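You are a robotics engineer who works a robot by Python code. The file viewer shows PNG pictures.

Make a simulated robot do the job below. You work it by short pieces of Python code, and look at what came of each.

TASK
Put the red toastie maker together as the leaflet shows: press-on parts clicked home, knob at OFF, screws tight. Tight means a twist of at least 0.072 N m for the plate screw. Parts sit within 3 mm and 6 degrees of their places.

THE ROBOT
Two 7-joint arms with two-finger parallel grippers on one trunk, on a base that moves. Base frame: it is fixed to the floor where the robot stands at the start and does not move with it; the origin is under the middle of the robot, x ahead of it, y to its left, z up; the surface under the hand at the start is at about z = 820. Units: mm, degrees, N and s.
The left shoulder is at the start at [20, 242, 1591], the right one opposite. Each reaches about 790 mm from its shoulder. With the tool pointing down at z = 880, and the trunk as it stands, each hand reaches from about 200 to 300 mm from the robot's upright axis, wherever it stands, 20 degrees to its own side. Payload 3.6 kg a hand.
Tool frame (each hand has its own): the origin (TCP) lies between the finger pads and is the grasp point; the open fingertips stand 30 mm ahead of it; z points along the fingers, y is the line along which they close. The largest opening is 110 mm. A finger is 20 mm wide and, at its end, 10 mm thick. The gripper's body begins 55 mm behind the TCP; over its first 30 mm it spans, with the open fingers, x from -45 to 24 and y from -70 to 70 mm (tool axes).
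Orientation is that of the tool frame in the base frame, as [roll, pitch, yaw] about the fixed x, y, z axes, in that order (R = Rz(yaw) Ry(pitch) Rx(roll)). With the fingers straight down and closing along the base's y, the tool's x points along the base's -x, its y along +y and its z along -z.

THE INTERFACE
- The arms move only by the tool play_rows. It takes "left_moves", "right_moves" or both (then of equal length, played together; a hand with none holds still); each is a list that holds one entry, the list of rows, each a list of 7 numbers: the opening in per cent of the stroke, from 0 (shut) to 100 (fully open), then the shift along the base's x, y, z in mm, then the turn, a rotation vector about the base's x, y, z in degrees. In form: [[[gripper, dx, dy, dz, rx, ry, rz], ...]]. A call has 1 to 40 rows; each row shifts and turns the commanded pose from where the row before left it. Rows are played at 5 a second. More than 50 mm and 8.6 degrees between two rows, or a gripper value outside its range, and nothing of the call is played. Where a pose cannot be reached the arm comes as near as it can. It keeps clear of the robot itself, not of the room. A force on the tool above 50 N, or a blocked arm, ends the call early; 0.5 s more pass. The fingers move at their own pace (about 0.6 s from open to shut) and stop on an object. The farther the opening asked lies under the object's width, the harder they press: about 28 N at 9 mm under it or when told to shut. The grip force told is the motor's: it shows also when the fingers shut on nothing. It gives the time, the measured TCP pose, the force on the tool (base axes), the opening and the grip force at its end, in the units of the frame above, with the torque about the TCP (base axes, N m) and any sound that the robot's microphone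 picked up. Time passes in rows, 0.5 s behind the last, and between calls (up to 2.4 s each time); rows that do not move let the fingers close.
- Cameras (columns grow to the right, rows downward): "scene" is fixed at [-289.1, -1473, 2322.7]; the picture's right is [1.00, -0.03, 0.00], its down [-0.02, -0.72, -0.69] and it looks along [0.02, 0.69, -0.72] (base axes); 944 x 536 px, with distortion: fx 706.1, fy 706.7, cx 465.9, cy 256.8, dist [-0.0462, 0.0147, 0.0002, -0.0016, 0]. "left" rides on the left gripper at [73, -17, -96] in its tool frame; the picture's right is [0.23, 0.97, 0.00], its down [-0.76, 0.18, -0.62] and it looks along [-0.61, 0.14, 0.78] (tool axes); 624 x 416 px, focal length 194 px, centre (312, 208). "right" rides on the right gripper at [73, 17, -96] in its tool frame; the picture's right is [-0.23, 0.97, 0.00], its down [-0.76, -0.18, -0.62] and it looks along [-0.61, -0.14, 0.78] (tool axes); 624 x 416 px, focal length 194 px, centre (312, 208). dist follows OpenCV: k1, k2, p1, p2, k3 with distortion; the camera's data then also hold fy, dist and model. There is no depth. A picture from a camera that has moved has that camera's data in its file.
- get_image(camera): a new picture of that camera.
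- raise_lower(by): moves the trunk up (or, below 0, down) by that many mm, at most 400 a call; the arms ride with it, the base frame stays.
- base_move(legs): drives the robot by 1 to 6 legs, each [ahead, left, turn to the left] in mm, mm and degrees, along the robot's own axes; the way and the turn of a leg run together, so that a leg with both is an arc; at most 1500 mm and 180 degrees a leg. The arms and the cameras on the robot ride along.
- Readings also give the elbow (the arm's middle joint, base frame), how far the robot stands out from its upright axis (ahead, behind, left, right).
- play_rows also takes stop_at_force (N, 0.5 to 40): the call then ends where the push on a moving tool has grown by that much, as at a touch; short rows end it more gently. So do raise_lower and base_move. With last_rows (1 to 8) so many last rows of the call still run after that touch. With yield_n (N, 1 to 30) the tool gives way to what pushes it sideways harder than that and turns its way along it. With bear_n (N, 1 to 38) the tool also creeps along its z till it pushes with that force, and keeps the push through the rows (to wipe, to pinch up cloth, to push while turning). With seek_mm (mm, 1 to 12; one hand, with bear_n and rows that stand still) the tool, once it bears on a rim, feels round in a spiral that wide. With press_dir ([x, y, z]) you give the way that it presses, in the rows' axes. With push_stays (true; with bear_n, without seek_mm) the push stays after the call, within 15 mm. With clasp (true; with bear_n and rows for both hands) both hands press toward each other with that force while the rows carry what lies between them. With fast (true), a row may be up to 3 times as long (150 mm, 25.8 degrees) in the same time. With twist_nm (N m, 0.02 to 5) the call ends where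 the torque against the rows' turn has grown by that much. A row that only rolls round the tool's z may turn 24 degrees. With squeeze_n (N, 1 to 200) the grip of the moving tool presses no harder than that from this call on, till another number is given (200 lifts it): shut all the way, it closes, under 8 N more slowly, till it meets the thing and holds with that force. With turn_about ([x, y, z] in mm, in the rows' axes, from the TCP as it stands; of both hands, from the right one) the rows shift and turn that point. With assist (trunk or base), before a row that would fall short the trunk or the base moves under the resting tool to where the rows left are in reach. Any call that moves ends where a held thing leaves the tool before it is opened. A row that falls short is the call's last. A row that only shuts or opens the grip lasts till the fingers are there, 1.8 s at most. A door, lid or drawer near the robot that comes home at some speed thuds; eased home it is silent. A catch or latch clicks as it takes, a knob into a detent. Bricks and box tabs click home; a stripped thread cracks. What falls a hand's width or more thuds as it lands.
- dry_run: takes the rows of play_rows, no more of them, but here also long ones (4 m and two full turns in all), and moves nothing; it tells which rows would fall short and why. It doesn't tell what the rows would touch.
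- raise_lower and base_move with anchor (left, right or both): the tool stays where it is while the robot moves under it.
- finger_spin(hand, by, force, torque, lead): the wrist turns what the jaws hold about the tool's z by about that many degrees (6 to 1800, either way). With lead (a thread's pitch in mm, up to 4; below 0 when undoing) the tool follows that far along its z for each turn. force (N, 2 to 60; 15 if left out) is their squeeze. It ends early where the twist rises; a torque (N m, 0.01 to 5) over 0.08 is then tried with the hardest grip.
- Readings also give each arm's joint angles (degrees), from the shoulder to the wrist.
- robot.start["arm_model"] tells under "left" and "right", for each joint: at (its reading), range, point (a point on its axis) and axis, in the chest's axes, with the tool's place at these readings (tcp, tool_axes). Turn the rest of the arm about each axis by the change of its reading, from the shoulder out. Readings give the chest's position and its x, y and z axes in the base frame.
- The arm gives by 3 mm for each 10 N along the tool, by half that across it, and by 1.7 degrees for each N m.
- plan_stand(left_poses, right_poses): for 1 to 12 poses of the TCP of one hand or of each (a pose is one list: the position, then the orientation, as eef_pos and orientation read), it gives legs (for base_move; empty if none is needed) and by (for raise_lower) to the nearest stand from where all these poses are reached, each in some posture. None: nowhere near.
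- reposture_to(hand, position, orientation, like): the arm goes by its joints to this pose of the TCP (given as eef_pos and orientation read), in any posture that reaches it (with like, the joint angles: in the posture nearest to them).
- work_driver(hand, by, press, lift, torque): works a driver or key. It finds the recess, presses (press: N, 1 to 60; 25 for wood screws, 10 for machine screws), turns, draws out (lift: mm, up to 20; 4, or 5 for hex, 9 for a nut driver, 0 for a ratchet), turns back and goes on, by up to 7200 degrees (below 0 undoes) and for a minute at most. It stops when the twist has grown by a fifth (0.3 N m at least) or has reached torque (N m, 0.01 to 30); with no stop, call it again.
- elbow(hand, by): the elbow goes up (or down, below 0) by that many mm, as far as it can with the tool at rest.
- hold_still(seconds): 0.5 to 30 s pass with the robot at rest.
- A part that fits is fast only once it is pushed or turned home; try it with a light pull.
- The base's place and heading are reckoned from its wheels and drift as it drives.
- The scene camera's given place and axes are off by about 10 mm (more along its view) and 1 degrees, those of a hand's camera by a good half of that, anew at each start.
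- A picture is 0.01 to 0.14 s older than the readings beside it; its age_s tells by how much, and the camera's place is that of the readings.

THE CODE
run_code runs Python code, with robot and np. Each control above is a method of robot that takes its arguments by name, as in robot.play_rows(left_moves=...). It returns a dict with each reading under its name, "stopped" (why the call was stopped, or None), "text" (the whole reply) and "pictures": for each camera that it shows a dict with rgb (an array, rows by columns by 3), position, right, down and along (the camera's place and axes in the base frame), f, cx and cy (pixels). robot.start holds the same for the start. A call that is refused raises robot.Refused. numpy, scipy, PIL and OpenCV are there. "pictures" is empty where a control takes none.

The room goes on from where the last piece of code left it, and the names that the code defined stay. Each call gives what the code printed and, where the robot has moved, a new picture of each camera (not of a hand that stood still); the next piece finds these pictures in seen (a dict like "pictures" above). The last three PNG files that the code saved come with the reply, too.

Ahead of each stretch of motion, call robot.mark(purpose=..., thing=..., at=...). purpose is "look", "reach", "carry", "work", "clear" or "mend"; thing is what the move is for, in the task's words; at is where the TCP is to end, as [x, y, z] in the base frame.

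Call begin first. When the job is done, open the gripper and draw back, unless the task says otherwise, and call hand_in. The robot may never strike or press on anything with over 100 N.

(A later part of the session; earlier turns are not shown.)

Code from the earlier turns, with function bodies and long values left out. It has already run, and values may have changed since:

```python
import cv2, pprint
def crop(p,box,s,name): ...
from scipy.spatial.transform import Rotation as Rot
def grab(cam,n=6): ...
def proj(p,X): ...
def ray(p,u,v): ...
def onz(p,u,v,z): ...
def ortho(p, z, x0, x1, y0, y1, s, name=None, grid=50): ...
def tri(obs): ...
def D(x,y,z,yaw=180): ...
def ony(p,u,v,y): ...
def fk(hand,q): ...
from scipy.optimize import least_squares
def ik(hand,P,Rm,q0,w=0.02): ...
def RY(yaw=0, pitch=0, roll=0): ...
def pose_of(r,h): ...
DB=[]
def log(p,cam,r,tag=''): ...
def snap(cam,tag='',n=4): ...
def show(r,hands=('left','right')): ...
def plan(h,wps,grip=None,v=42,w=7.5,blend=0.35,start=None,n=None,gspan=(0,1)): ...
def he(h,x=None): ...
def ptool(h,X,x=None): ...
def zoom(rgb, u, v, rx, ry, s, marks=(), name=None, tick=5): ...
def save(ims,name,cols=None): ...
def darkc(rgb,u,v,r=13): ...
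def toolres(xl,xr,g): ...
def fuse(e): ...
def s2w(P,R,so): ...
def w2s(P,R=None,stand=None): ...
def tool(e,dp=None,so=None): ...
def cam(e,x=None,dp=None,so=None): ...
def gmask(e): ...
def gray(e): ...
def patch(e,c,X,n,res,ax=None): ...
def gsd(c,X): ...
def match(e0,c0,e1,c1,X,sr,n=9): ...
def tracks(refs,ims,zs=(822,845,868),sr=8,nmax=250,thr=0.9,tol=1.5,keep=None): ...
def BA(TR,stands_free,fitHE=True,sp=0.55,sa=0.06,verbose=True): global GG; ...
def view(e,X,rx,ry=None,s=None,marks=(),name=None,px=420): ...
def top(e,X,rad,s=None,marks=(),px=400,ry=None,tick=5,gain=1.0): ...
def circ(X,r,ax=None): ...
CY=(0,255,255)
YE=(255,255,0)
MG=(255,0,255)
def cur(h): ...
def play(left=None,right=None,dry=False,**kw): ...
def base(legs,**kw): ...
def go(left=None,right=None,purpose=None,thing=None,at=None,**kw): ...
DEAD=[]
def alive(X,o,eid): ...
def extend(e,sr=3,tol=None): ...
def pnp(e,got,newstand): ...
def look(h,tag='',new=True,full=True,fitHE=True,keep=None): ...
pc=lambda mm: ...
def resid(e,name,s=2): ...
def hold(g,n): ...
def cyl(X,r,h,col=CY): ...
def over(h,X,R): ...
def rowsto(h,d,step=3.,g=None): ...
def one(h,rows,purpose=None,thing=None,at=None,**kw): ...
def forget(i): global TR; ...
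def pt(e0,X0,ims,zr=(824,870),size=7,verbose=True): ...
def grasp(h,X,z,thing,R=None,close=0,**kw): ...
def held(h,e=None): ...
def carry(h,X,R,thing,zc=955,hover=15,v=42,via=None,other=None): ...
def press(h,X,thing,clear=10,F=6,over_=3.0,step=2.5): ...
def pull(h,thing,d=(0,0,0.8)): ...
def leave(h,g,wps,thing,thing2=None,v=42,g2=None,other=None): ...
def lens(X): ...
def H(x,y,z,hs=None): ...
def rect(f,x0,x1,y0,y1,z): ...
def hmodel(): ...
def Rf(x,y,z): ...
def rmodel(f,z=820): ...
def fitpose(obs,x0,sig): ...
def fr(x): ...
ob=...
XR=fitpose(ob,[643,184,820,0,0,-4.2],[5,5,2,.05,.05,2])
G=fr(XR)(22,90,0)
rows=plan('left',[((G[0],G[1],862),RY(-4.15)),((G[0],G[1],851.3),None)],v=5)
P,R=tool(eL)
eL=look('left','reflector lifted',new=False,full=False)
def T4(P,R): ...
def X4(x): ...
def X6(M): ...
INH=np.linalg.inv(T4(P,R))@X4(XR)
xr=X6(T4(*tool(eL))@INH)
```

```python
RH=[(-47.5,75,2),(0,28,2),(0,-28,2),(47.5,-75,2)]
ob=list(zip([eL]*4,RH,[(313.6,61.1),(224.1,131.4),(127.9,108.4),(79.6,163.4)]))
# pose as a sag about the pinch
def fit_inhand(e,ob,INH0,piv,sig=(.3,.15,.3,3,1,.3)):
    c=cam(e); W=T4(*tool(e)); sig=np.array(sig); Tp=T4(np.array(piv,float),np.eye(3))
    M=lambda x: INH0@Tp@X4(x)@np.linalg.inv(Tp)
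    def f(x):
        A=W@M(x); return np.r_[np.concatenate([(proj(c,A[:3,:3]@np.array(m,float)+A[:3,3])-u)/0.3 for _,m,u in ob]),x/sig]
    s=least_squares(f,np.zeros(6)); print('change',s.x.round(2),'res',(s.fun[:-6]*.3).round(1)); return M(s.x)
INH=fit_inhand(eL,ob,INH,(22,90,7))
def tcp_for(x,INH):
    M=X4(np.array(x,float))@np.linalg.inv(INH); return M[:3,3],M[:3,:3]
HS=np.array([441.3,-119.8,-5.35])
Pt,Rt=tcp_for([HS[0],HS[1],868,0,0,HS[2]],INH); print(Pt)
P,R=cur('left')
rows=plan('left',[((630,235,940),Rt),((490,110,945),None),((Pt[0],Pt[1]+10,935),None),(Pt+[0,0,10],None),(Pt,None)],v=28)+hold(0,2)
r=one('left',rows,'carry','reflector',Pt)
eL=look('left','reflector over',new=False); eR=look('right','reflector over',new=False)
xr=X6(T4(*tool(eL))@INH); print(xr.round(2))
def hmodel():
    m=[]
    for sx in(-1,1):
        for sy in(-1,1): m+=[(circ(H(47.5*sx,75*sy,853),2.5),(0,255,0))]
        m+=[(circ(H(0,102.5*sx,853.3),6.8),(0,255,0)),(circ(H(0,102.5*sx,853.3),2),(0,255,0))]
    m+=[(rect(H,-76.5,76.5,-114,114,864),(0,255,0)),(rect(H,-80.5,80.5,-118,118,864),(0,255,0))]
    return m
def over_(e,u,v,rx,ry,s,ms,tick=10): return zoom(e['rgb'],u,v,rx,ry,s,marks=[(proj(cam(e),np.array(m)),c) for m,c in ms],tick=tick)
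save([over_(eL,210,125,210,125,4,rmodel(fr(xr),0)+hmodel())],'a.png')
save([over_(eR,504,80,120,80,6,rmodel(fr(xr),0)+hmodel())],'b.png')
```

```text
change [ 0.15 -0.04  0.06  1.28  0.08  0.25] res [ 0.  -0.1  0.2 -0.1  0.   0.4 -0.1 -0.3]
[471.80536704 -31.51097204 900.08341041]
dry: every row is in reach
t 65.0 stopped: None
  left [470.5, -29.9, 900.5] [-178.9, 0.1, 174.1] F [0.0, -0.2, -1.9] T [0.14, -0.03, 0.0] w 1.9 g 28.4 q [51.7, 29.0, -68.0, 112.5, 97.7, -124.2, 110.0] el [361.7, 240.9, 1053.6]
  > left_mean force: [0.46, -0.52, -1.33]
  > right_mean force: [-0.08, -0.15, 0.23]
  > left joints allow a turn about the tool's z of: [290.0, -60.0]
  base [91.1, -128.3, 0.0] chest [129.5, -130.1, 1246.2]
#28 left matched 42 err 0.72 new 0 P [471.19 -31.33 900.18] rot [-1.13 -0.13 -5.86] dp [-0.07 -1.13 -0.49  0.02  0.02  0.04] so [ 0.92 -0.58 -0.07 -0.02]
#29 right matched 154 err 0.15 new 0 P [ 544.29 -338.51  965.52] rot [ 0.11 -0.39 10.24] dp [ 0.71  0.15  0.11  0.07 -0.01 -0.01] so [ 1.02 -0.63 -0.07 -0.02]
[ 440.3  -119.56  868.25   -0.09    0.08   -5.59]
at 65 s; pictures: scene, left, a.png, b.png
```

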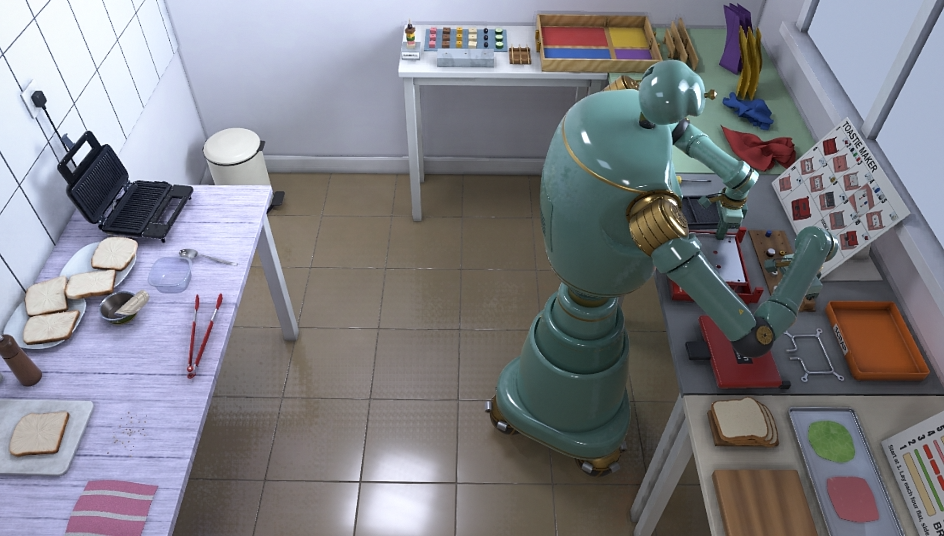

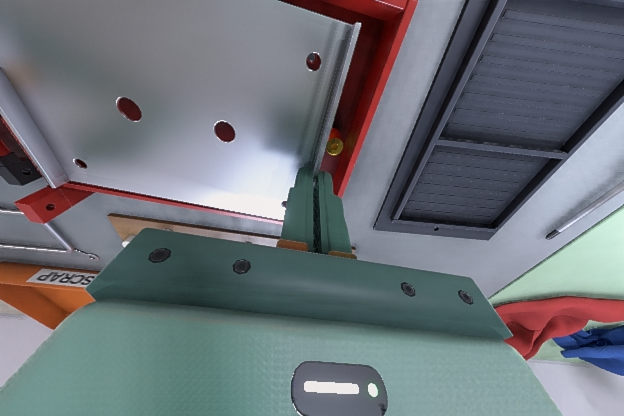

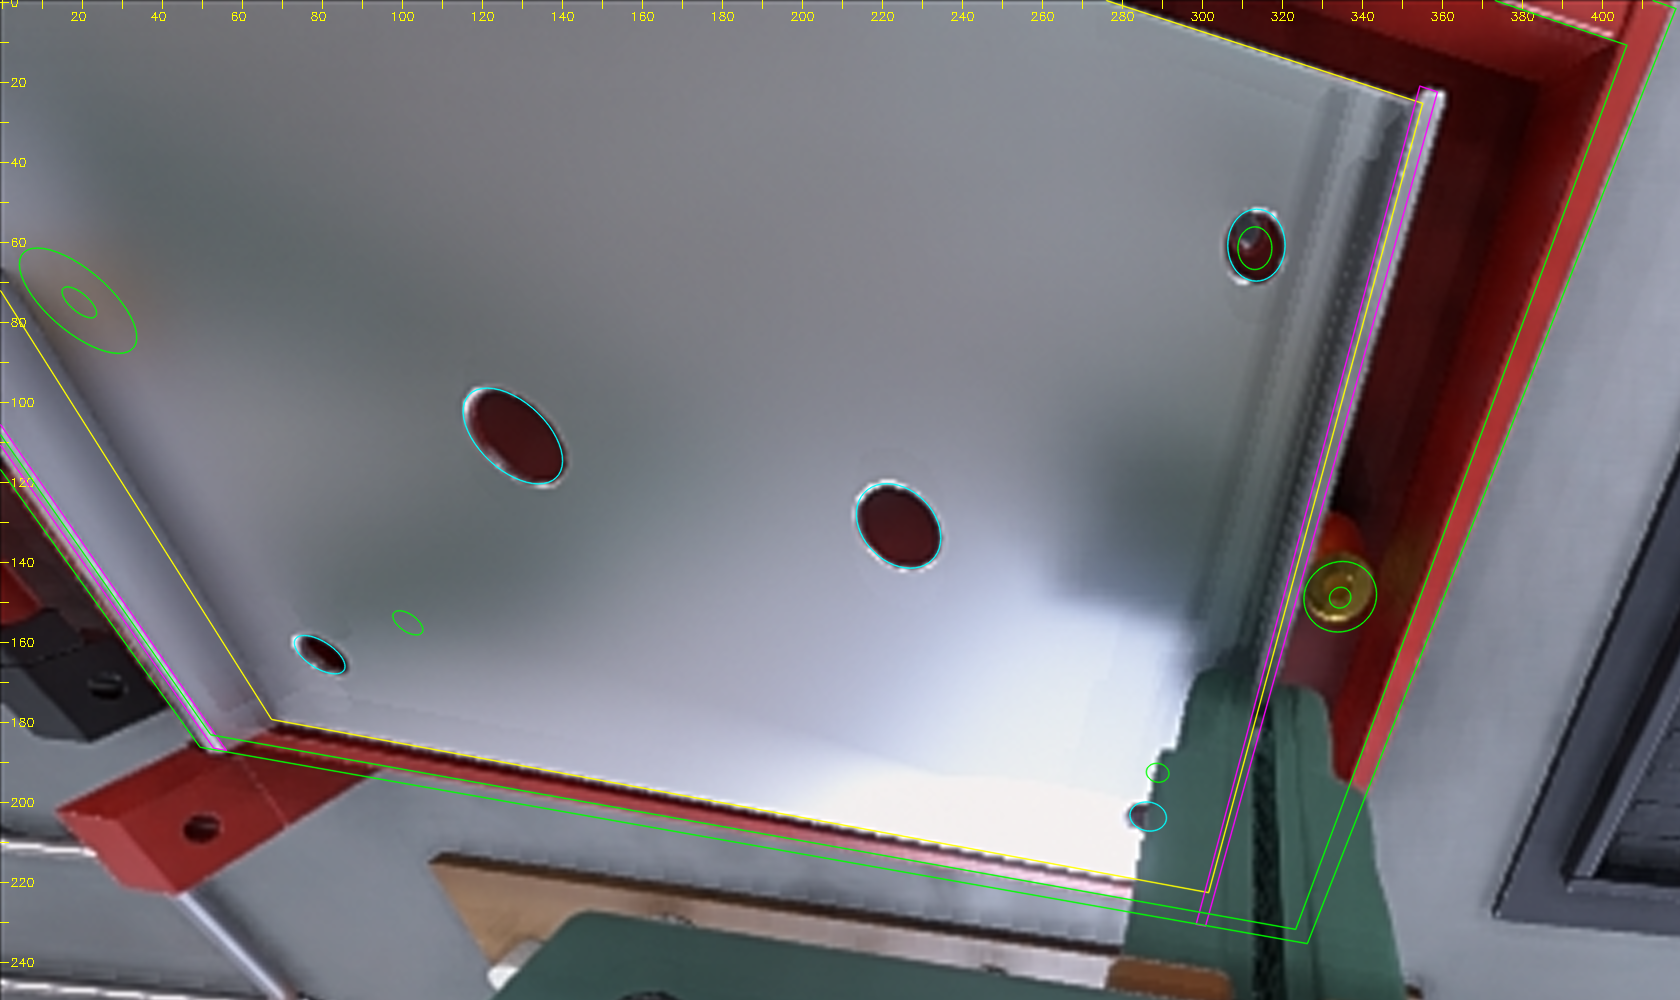

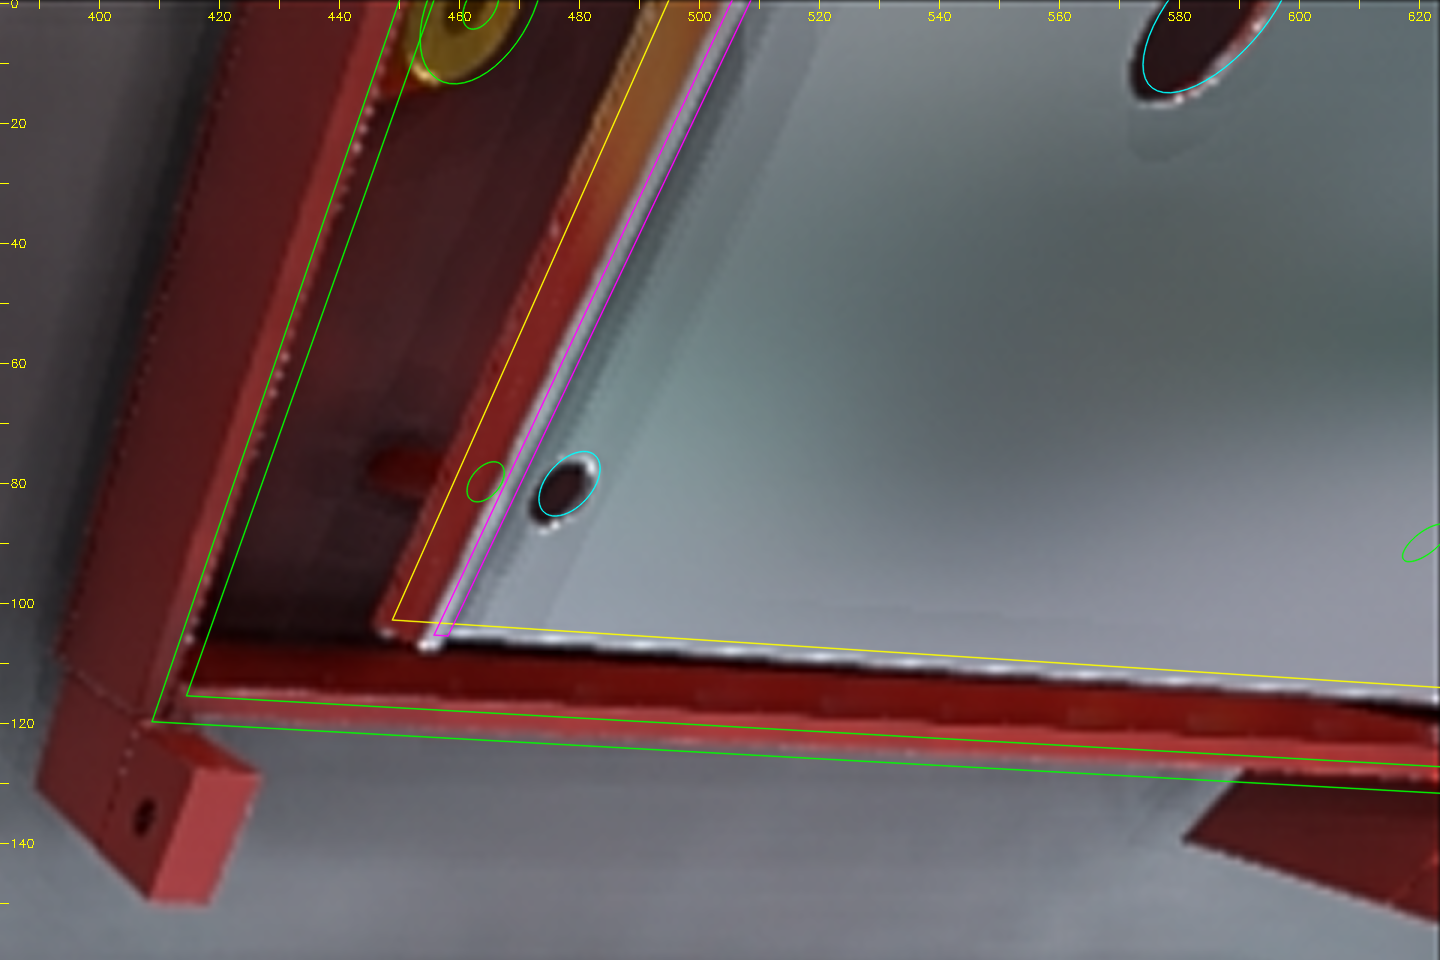

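```python
from scipy.optimize import minimize
from scipy.ndimage import map_coordinates
def samp(polys,step=2.0):
    S=[];Tn=[]
    for p in polys:
        p=np.array(p,float); L=np.r_[0,np.cumsum(np.linalg.norm(np.diff(p,axis=0),axis=1))]; n=max(3,int(L[-1]/step)) if np.isscalar(step) else step[0]
        t=(np.arange(n)+.5)/n*L[-1]; f=lambda t:np.stack([np.interp(t,L,p[:,k]) for k in range(3)],1)
        S.append(f(t)); d=f(t+.05)-f(t-.05); Tn.append(d/np.linalg.norm(d,axis=1,keepdims=True))
    return np.concatenate(S),np.concatenate(Tn)
def grads(e,sg=0.7):
    k='gr%.1f'%sg
    if k not in e:
        a=cv2.GaussianBlur(np.minimum(e['rgb'].astype(np.float32),225),(0,0),sg); a=cv2.resize(a,None,fx=3,fy=3,interpolation=cv2.INTER_CUBIC)
        gx=np.gradient(a,axis=1)*3; gy=np.gradient(a,axis=0)*3
        e[k]=[(gx*gx).sum(2),(gx*gy).sum(2),(gy*gy).sum(2)]
    return e[k]
def escore(e,c,S,Tn,mask=None,sg=0.7):
    ok=(S-c['position'])@c['along']>20; S=S[ok];Tn=Tn[ok]
    u=proj(c,S); t=proj(c,S+0.1*Tn)-u; t/=np.linalg.norm(t,axis=1,keepdims=True)+1e-12; n=np.stack([t[:,1],-t[:,0]],1)
    ok=(u[:,0]>1)&(u[:,0]<622)&(u[:,1]>1)&(u[:,1]<414); u=u[ok];n=n[ok]
    m=(gmask(e) if mask is None else mask)[u[:,1].round().astype(int),u[:,0].round().astype(int)]>0
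    co=[u[:,1]*3+1,u[:,0]*3+1]; A,B,C=[map_coordinates(g,co,order=1) for g in grads(e,sg)]
    v=np.maximum(A*n[:,0]**2+2*B*n[:,0]*n[:,1]+C*n[:,1]**2,0)
    return (np.log1p(v/60)*m).sum()
I3=lambda x,y,z:np.array([x,y,z],float)
HP=dict(xi=76.5,yi=114,xo=80.5,yo=118,zt=864,yb=102.5,rb=6.8,zb=853.3,ex0=80.5,ex1=100.5,ey0=108,ey1=118,ez=890)
def hpolys(p=None,inner=True):
    p=p or HP; o=[rect(I3,-p['xi'],p['xi'],-p['yi'],p['yi'],p['zt']),rect(I3,-p['xo'],p['xo'],-p['yo'],p['yo'],p['zt'])]
    for s in(-1,1):
        o+=[rect(I3,p['ex0'],p['ex1'],s*p['ey0'],s*p['ey1'],p['ez'])]*2
        if inner: o+=[circ([0,s*p['yb'],p['zb']],p['rb'])]*3+[circ([0,s*p['yb'],p['zb']],2)]*3
    return o
def hx(hs): return X4(np.array([hs[0],hs[1],0,0,0,hs[2]]))
def place(M,S,Tn): return S@M[:3,:3].T+M[:3,3],Tn@M[:3,:3].T
# ear corners by triangulation
for a,b in [((416.2,127.4),(13.9,202.1)),((427.1,128.2),(32.9,204.1)),((418.2,150.6),(44.1,223.1)),((408.6,149.9),(27.6,221.1))]:
    X,rs=tri([(cam(eR),*a),(cam(eL),*b)]); print((np.linalg.inv(hx(HS))@np.r_[X,1])[:3].round(1),rs)
```

```text
[  81.1 -120.3  886. ] [array([-0. , -0.1]), array([0.1, 0.1])]
[  81.6 -109.8  884.6] [array([-0. , -0.2]), array([0.1, 0.2])]
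[ 100.7 -110.9  886.3] [array([-0.2, -0.6]), array([0.2, 0.7])]
[  99.9 -120.7  887.5] [array([-0.2, -0.7]), array([0.3, 0.8])]
at 65 s; pictures: none, as the robot has not moved
```

```python
HP.update(ex0=81,ex1=100.5,ey0=108,ey1=118.5,ez=886)
old=[DB[k] for k in (4,6,7,10,15,17)]; Co=[cam(e) for e in old]
keys=['xi','yi','xo','yo','zt','yb','rb','zb','ex0','ex1','ey0','ey1','ez']
def tot(x):
    p=dict(zip(keys,x[3:])); S,Tn=place(hx(x[:3]),*samp(hpolys(p)[:2],(360,))); S2,T2=place(hx(x[:3]),*samp(hpolys(p)[2:],(24,)))
    S=np.r_[S,S2];Tn=np.r_[Tn,T2]
    return -sum(escore(e,c,S,Tn) for e,c in zip(old,Co))
x=np.r_[HS,[HP[k] for k in keys]]; print(tot(x))
for it in range(4):
    for k in range(len(x)):
        ds=np.linspace(-1.5,1.5,13)*(0.2 if k==2 else 1)/(1+it); sc=[]
        for d in ds: y=x.copy(); y[k]+=d; sc.append(tot(y))
        x[k]+=ds[int(np.argmin(sc))]
print(tot(x),x[:3].round(2),dict(zip(keys,x[3:].round(2))))
HP.update(dict(zip(keys,x[3:]))); HS0=x[:3].copy()
def hsamples(inner=True):
    o=hpolys(inner=inner); a=samp(o[:2],(360,)); b=samp(o[2:],(24,)); return np.r_[a[0],b[0]],np.r_[a[1],b[1]]
def occl(e,polys):
    m=gmask(e).copy()
    for p in polys: cv2.fillConvexPoly(m,cv2.convexHull(np.clip(proj(cam(e),np.array(p)),-3000,3000).astype(np.int32)),0)
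    return m
def fit2d(es,hs0,samples,masks=None,rng=(3,3,0.9),z=None,verbose=True):
    S0_,T0=samples; C=[cam(e) for e in es]; masks=masks or [None]*len(es); hs0=np.array(hs0,float)
    def f(x,sg=0.7):
        S,Tn=place(hx(x),S0_,T0); return -sum(escore(e,c,S,Tn,m,sg) for e,c,m in zip(es,C,masks))
    G=[hs0+[a,b,c] for a in np.linspace(-rng[0],rng[0],9) for b in np.linspace(-rng[1],rng[1],9) for c in np.linspace(-rng[2],rng[2],7)]
    sc=np.array([f(g) for g in G]); best=None
    for k in np.argsort(sc)[:3]:
        s=minimize(f,G[k],method='Nelder-Mead',options=dict(initial_simplex=G[k]+np.r_[np.zeros((1,3)),np.diag([.4,.4,.15])],xatol=.01,fatol=.01))
        if best is None or s.fun<best.fun: best=s
    if verbose: print('fit',[e['id'] for e in es],best.x.round(2),round(-best.fun),'median',round(-np.median(sc)))
    return best.x
for e in old: fit2d([e],HS0,hsamples())
box=[fr(xr)(a,b,c) for a in(-67,67) for b in(-93,93) for c in(0,13)]
hL=fit2d([eL],HS0,hsamples(),[occl(eL,[box])]); hR=fit2d([eR],HS0,hsamples(),[occl(eR,[box])])
def hm(hs,col=(0,255,0)): return [(p@hx(hs)[:3,:3].T+hx(hs)[:3,3],col) for p in hpolys()]+[(circ(H(47.5*a,75*b,853,hs),2.5),col) for a in(-1,1) for b in(-1,1)]
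save([over_(eL,210,125,210,125,4,hm(hL))],'a.png')
save([over_(eR,504,80,120,80,6,hm(hR))],'b.png')
```

```text
-13466.654617098613
-17230.469803553602 [ 441.26 -119.72   -5.35] {'xi': np.float64(75.06), 'yi': np.float64(115.25), 'xo': np.float64(80.12), 'yo': np.float64(119.96), 'zt': np.float64(862.54), 'yb': np.float64(103.08), 'rb': np.float64(6.8), 'zb': np.float64(852.47), 'ex0': np.float64(81.25), 'ex1': np.float64(100.67), 'ey0': np.float64(110.21), 'ey1': np.float64(119.88), 'ez': np.float64(886.5)}
fit [4] [ 441.27 -119.58   -5.41] 3859 median 2612
fit [6] [ 441.3  -119.86   -5.48] 3636 median 2400
fit [7] [ 441.15 -119.34   -5.42] 2920 median 1924
fit [10] [ 441.62 -119.72   -5.34] 2804 median 1258
fit [15] [ 441.09 -119.83   -5.24] 3133 median 1728
fit [17] [ 441.07 -119.93   -5.27] 1076 median 427
fit [28] [ 439.79 -121.21   -5.23] 764 median 349
fit [29] [ 440.73 -120.71   -4.97] 1132 median 434
at 65 s; pictures: a.png, b.png
```

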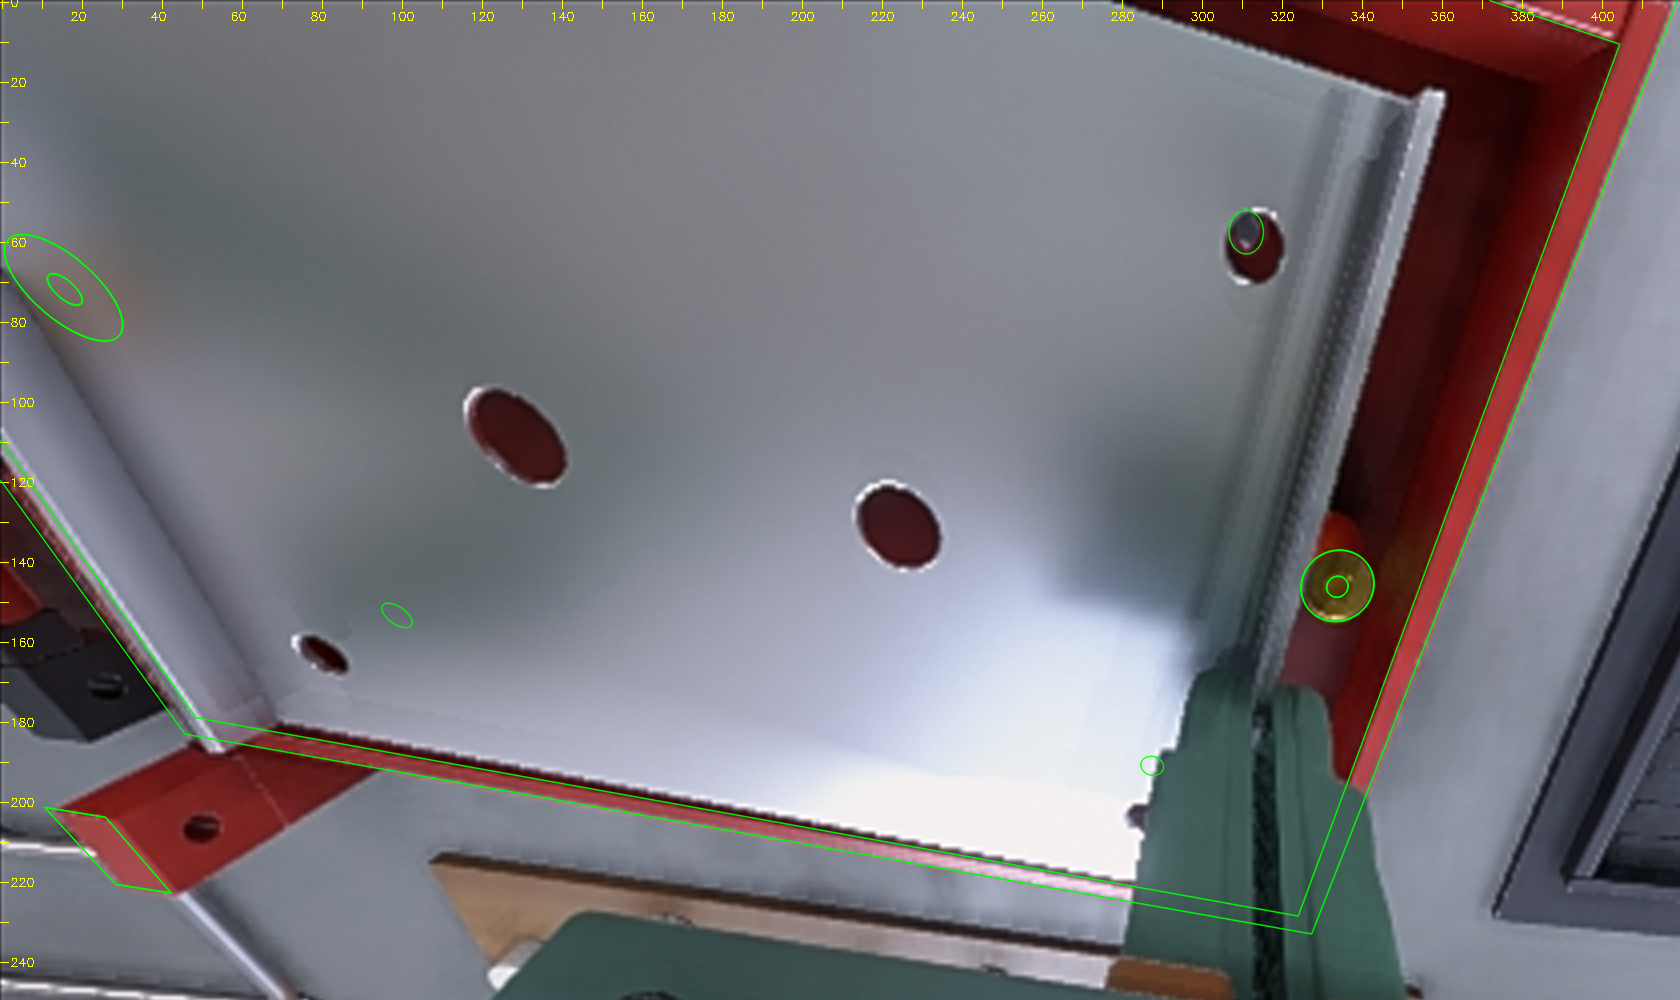

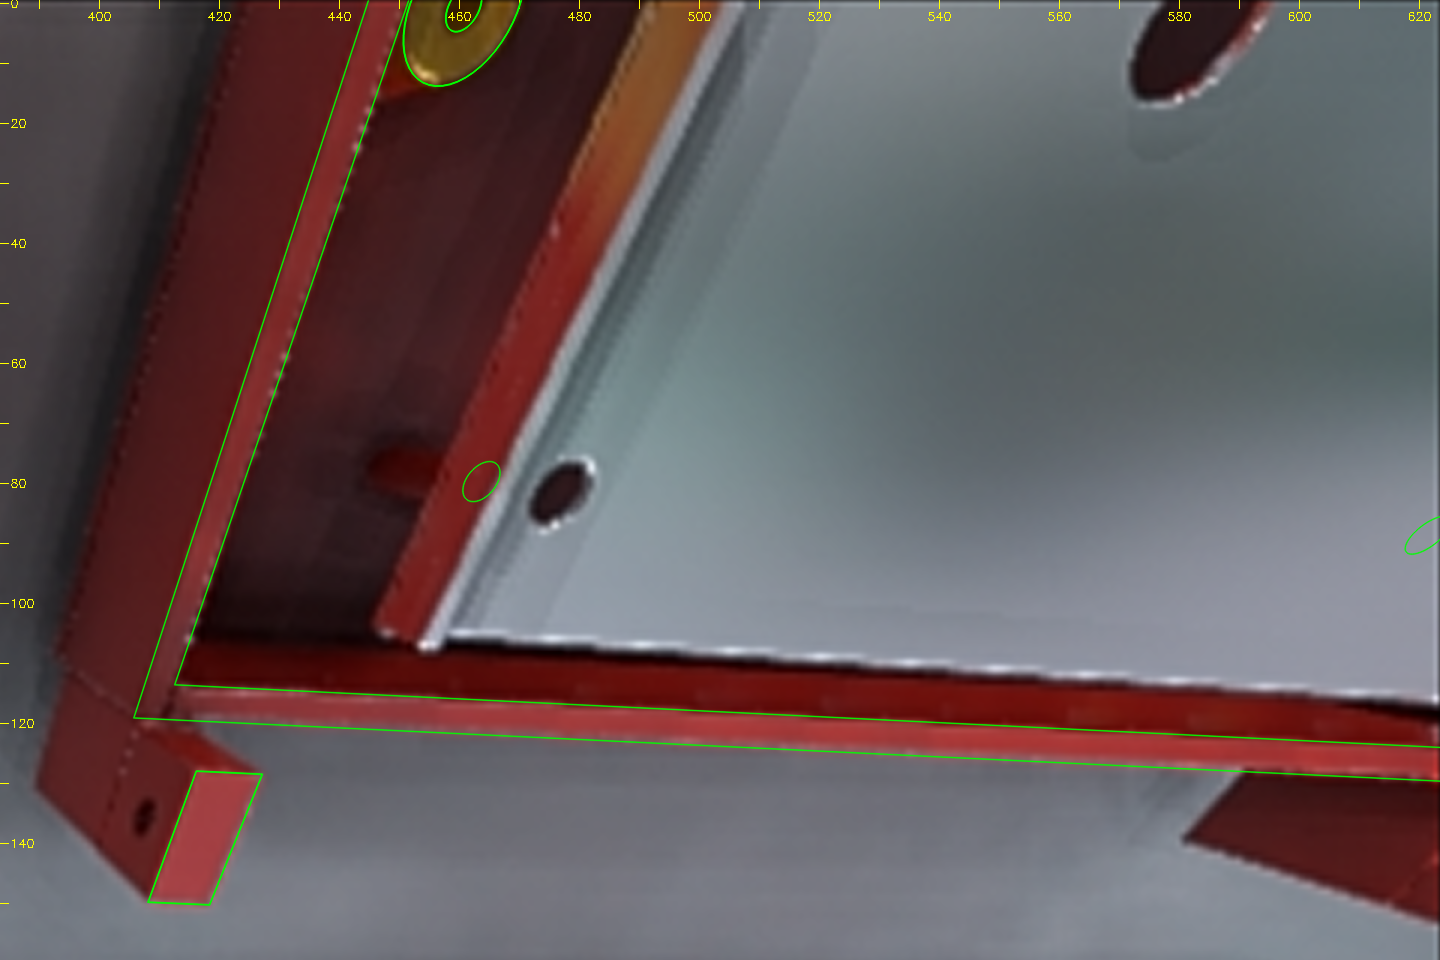

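```python
f_=fr(xr)
for nm,m in [('near-left',(-47.5,75,2)),('far-right',(47.5,-75,2)),('far-left',(47.5,75,2)),('near-right',(-47.5,-75,2))]:
    print(nm,'left cam: stud-hole',(H(m[0],m[1],0,hL)-f_(*m))[:2].round(2),'z',f_(*m)[2].round(1))
for z in (869.5,870.3,871):
    X=onz(cam(eR),476.6,81.4,z); print(z,X.round(2),(H(47.5,-75,0,hR)-X)[:2].round(2))
print(tri([(cam(eR),476.6,81.4),(cam(eL),79.6,163.4)]))
```

```text
near-left left cam: stud-hole [-1.02 -1.91] z 870.2
far-right left cam: stud-hole [-0.02 -1.4 ] z 870.3
far-left left cam: stud-hole [-0.96 -1.31] z 870.1
near-right left cam: stud-hole [-0.07 -2.  ] z 870.4
869.5 [ 481.15 -199.31  869.5 ] [ 0.39 -0.23]
870.3 [ 481.05 -199.89  870.3 ] [0.49 0.35]
871 [ 480.96 -200.4   871.  ] [0.58 0.86]
(array([ 480.95445403, -199.56953109,  869.7429596 ]), [array([ 0. , -0.2]), array([0.1, 0.2])])
at 65 s; pictures: none, as the robot has not moved
```

```python
tgt=[xr[0]-0.35,xr[1]-1.35,856.5,0,0,xr[5]+0.5]
Pt,Rt=tcp_for(tgt,INH)
r=one('left',plan('left',[(Pt,Rt)],v=5)+hold(0,1),'carry','reflector',Pt)
DEAD.append((295,550,-250,15,28)); forget(28); forget(29)
def check_refl():
    global eL,eR,xr,hL,hR
    eL=look('left','reflector low',new=False,full=False); eR=look('right','reflector low',new=False,full=False)
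    xr=X6(T4(*tool(eL))@INH); print('reflector',xr.round(2))
    box=[fr(xr)(a,b,c) for a in(-67,67) for b in(-93,93) for c in(0,13)]
    hL=fit2d([eL],hL,hsamples(),[occl(eL,[box])],rng=(2,2,.6)); hR=fit2d([eR],hR,hsamples(),[occl(eR,[box])],rng=(1.5,1.5,.4))
    f_=fr(xr); ms=rmodel(f_,0)
    save([view(eL,f_(-47.5,75,2),16,marks=ms+hm(hL),px=480),view(eL,f_(47.5,-75,2),16,marks=ms+hm(hL),px=480),view(eR,f_(47.5,-75,2),16,marks=ms+hm(hR),px=480),view(eL,H(0,103,852),16,marks=hm(hL),px=480)],'a.png')
    for m in [(-47.5,75,2),(47.5,-75,2)]: print((H(m[0],m[1],0,hL)-f_(*m))[:2].round(2),(H(m[0],m[1],0,hR)-f_(*m))[:2].round(2))
check_refl()
```

```text
dry: every row is in reach
t 66.1 stopped: None
  left [469.7, -32.7, 888.2] [-179.0, 0.2, 174.8] F [-0.5, -0.1, -1.5] T [0.11, -0.05, -0.04] w 1.9 g 28.0 q [50.3, 28.4, -68.3, 111.2, 95.1, -123.0, 109.1] el [358.0, 237.7, 1043.0]
  > left joints allow a turn about the tool's z of: [280.0, -60.0]
  base [91.1, -128.3, 0.0] chest [129.4, -130.1, 1246.2]
#30 left matched 34 err 0.26 new 0 P [471.15 -32.9  888.74] rot [-1.03 -0.15 -5.32] dp [-0.29 -0.43  0.25  0.03  0.02 -0.03] so [ 1.02 -0.63 -0.07 -0.02]
#31 right matched 152 err 0.1 new 0 P [ 544.41 -338.51  965.44] rot [ 0.1  -0.38 10.26] dp [ 0.92  0.16 -0.07  0.06 -0.01  0.  ] so [ 1.02 -0.63 -0.07 -0.02]
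reflector [ 441.06 -121.33  856.67    0.01    0.06   -5.06]
fit [30] [ 440.6  -120.78   -4.95] 1355 median 691
fit [31] [ 440.75 -120.77   -4.99] 1177 median 763
[-0.61  0.47] [-0.41  0.51]
[-0.31  0.63] [-0.21  0.62]
at 66 s; pictures: scene, left, a.png
```

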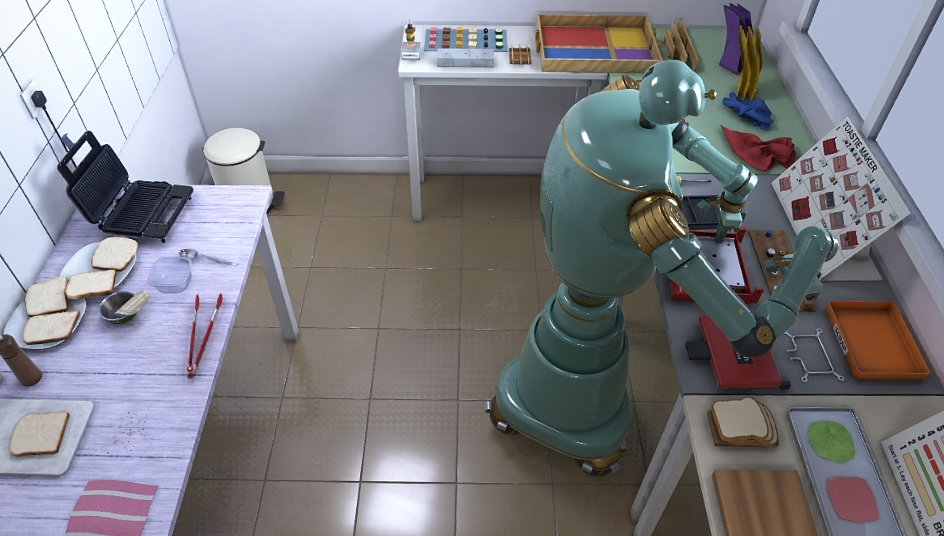

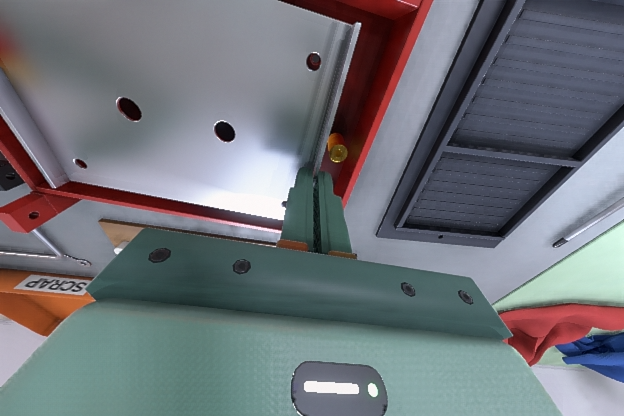

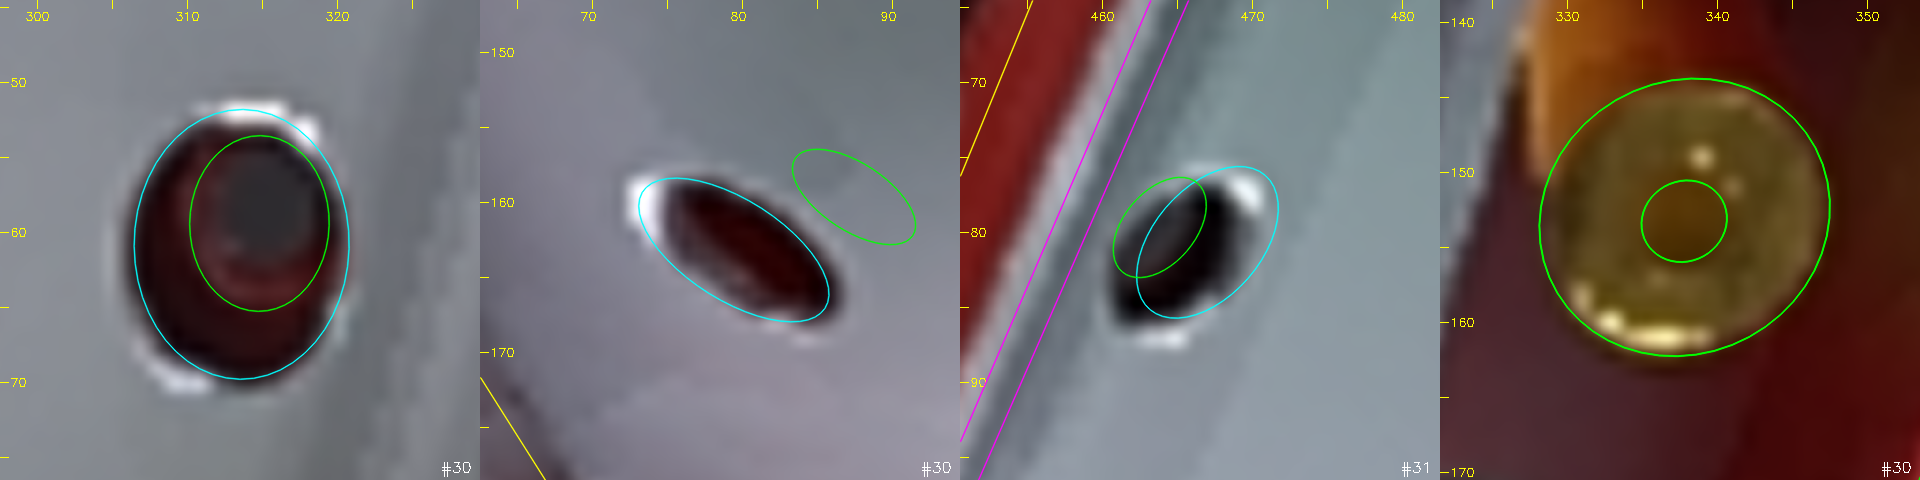

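```python
HS=np.array([440.7,-120.8,-4.97])
P,R=cur('left')
rows=rowsto('left',[-0.7,0.7,-2],3)+rowsto('left',[0,0,-8],2)+rowsto('left',[0,0,-24.5],4)
r=one('left',rows,'carry','reflector',P+[-.7,.7,-32.4],stop_at_force=3.5)
eL=look('left','reflector down',new=False,full=False); eR=look('right','reflector down',new=False,full=False)
xr=X6(T4(*tool(eL))@INH); print(xr.round(2))
save([over_(eL,210,125,210,125,3,rmodel(fr(xr),0)+hm(HS)),over_(eR,504,80,120,80,5,rmodel(fr(xr),0)+hm(HS))],'a.png',1)
```

```text
dry: every row is in reach
t 69.0 stopped: stopped in row 12 (left hand): the force on the tool changed by as much as was asked; the commanded pose now lies on the row's line, as far along as the tool got
  left [470.0, -31.5, 861.8] [-179.0, 0.1, 174.7] F [-1.9, 0.8, -1.4] T [0.1, -0.02, -0.04] w 1.9 g 28.0 q [46.9, 27.8, -68.1, 108.1, 89.2, -119.0, 104.1] el [345.3, 234.2, 1034.5]
  > left joints allow a turn about the tool's z of: [270.0, -60.0]
  > stopped in row 12 (left hand): the force on the tool changed by as much as was asked; the commanded pose now lies on the row's line, as far along as the tool got
  base [91.1, -128.3, 0.0] chest [129.1, -130.1, 1246.2]
#32 left matched 22 err 0.32 new 0 P [470.6  -32.68 860.96] rot [-1.05 -0.08 -5.36] dp [-0.63 -0.64 -1.   -0.04  0.03  0.03] so [ 1.02 -0.63 -0.07 -0.02]
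#33 right matched 155 err 0.13 new 0 P [ 544.15 -338.53  965.44] rot [ 0.11 -0.38 10.25] dp [ 0.96  0.13 -0.12  0.07  0.   -0.01] so [ 1.02 -0.63 -0.07 -0.02]
[ 440.42 -121.1   828.95   -0.01    0.12   -5.1 ]
at 69 s; pictures: scene, left, a.png
```

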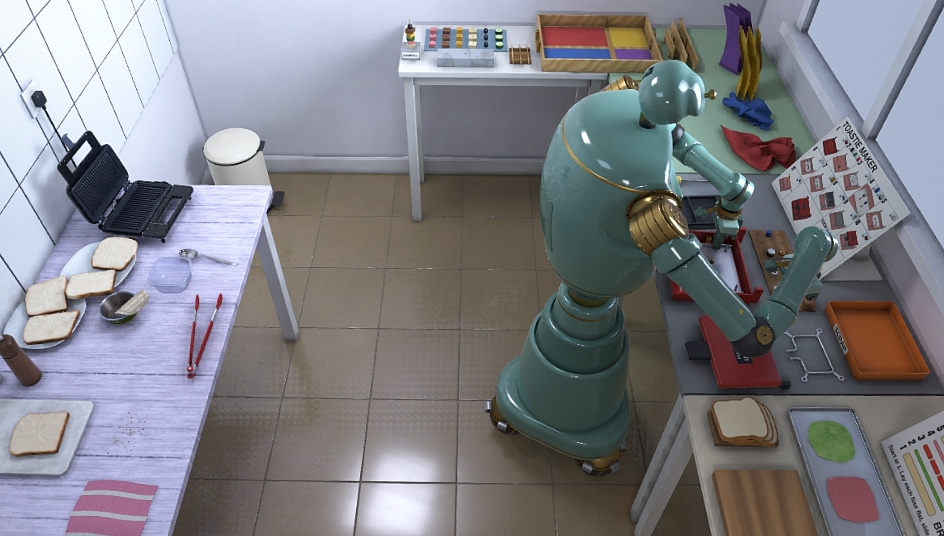

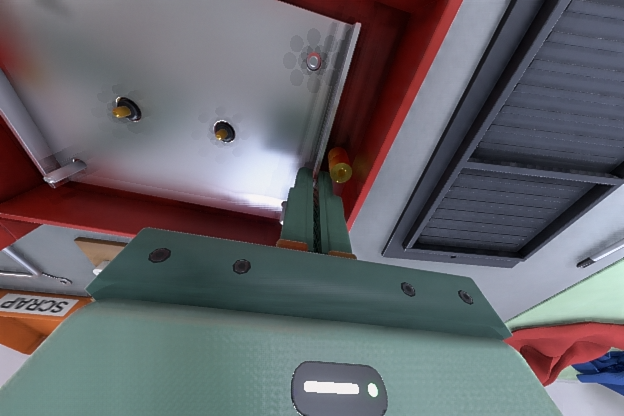

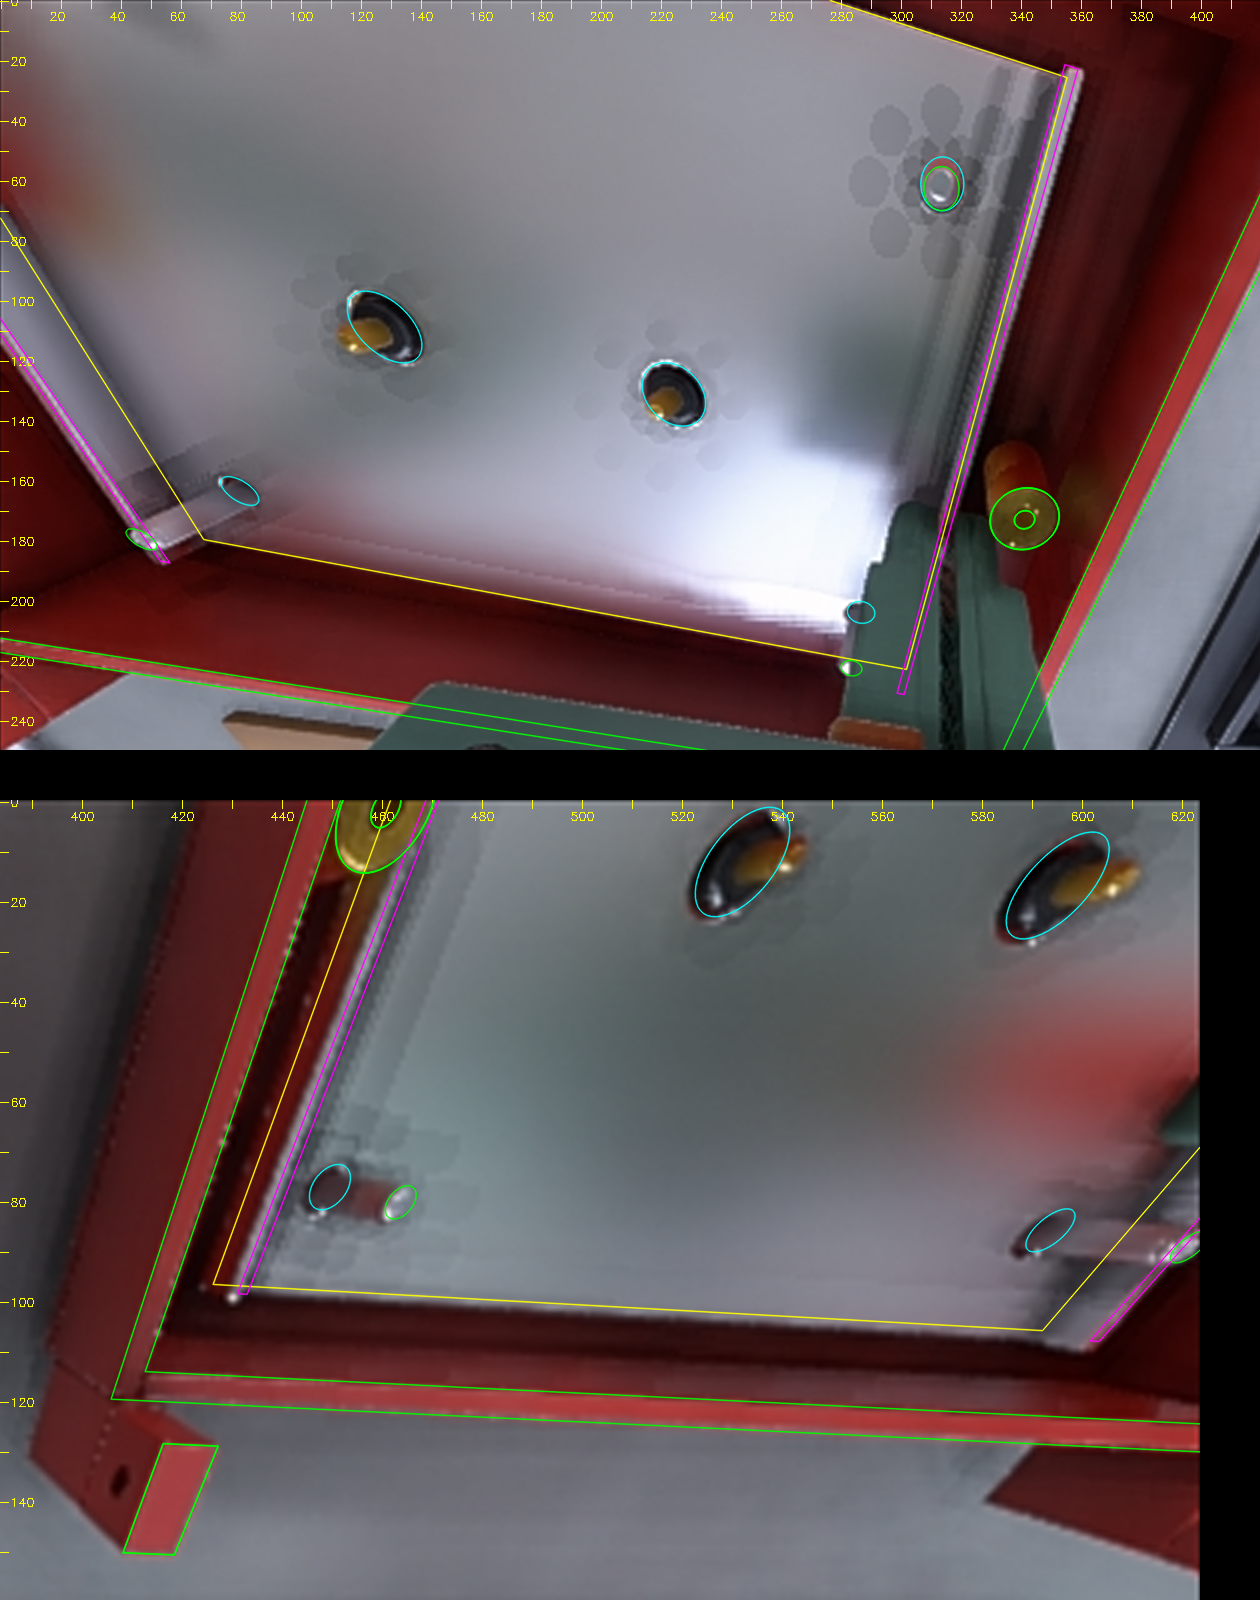

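```python
rows=rowsto('left',[-0.4,0,-1],2)+rowsto('left',[0,0,-5],1.25)
r=one('left',rows,'carry','reflector',cur('left')[0]+[0,0,-3],stop_at_force=6)
eL=look('left','reflector down',new=False,full=False)
xr=X6(T4(*tool(eL))@INH); print(xr.round(2))
```

```text
dry: every row is in reach
t 70.1 stopped: stopped in row 3 (left hand): the force on the tool changed by as much as was asked; the commanded pose now lies on the row's line, as far along as the tool got
  left [469.1, -30.2, 861.4] [-179.0, 0.2, 174.8] F [-0.6, 0.5, -1.6] T [0.12, -0.07, 0.0] w 1.9 g 27.9 q [46.9, 27.9, -68.2, 108.4, 89.1, -119.0, 104.3] el [345.7, 235.3, 1034.0]
  > left joints allow a turn about the tool's z of: [270.0, -60.0]
  > stopped in row 3 (left hand): the force on the tool changed by as much as was asked; the commanded pose now lies on the row's line, as far along as the tool got
  base [91.1, -128.3, 0.0] chest [129.3, -130.1, 1246.2]
#34 left matched 22 err 0.3 new 0 P [469.93 -31.99 860.94] rot [-1.02 -0.12 -5.25] dp [-0.53 -0.81 -0.84 -0.04  0.02  0.02] so [ 1.02 -0.63 -0.07 -0.02]
[ 439.93 -120.46  828.87    0.02    0.09   -4.99]
at 70 s; pictures: scene
```

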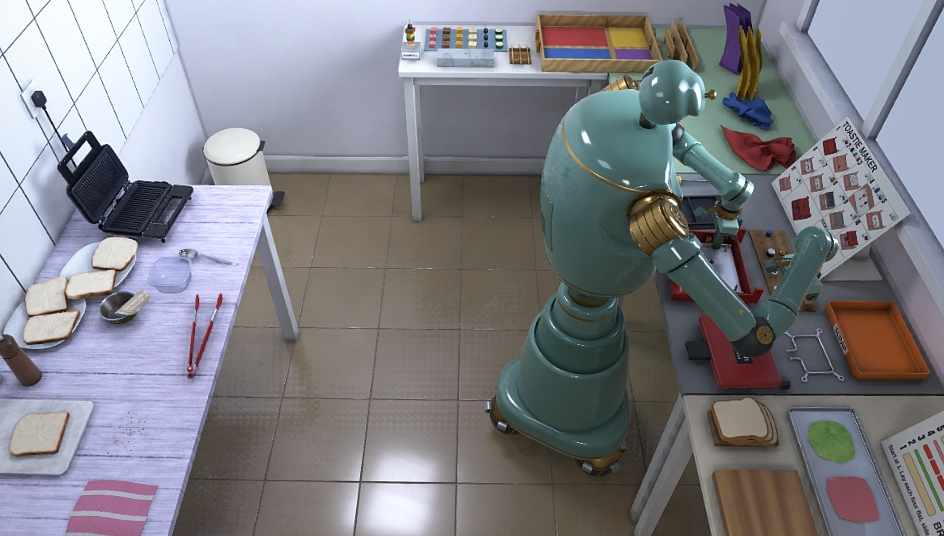

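```python
HSo=np.array([441.26,-119.72,-5.35]); Ho=lambda x,y,z:H(x,y,z,HSo)
ms=[(rect(Ho,-75,75,-115.2,115.2,828),MG),(rect(Ho,-75,75,-115.2,115.2,824),CY)]
save([view(DB[10],Ho(70,-105,828),25,marks=ms,px=500),view(DB[15],Ho(70,105,828),25,marks=ms,px=500),view(DB[10],Ho(0,-28,830),14,marks=cyl(Ho(0,-28,828),5,2)+[(circ(Ho(0,-28,837),2),YE)],px=500),view(DB[17],Ho(0,-28,830),14,marks=cyl(Ho(0,-28,828),5,2)+[(circ(Ho(0,-28,837),2),YE)],px=500)],'a.png')
```

```text
at 70 s; pictures: a.png
```

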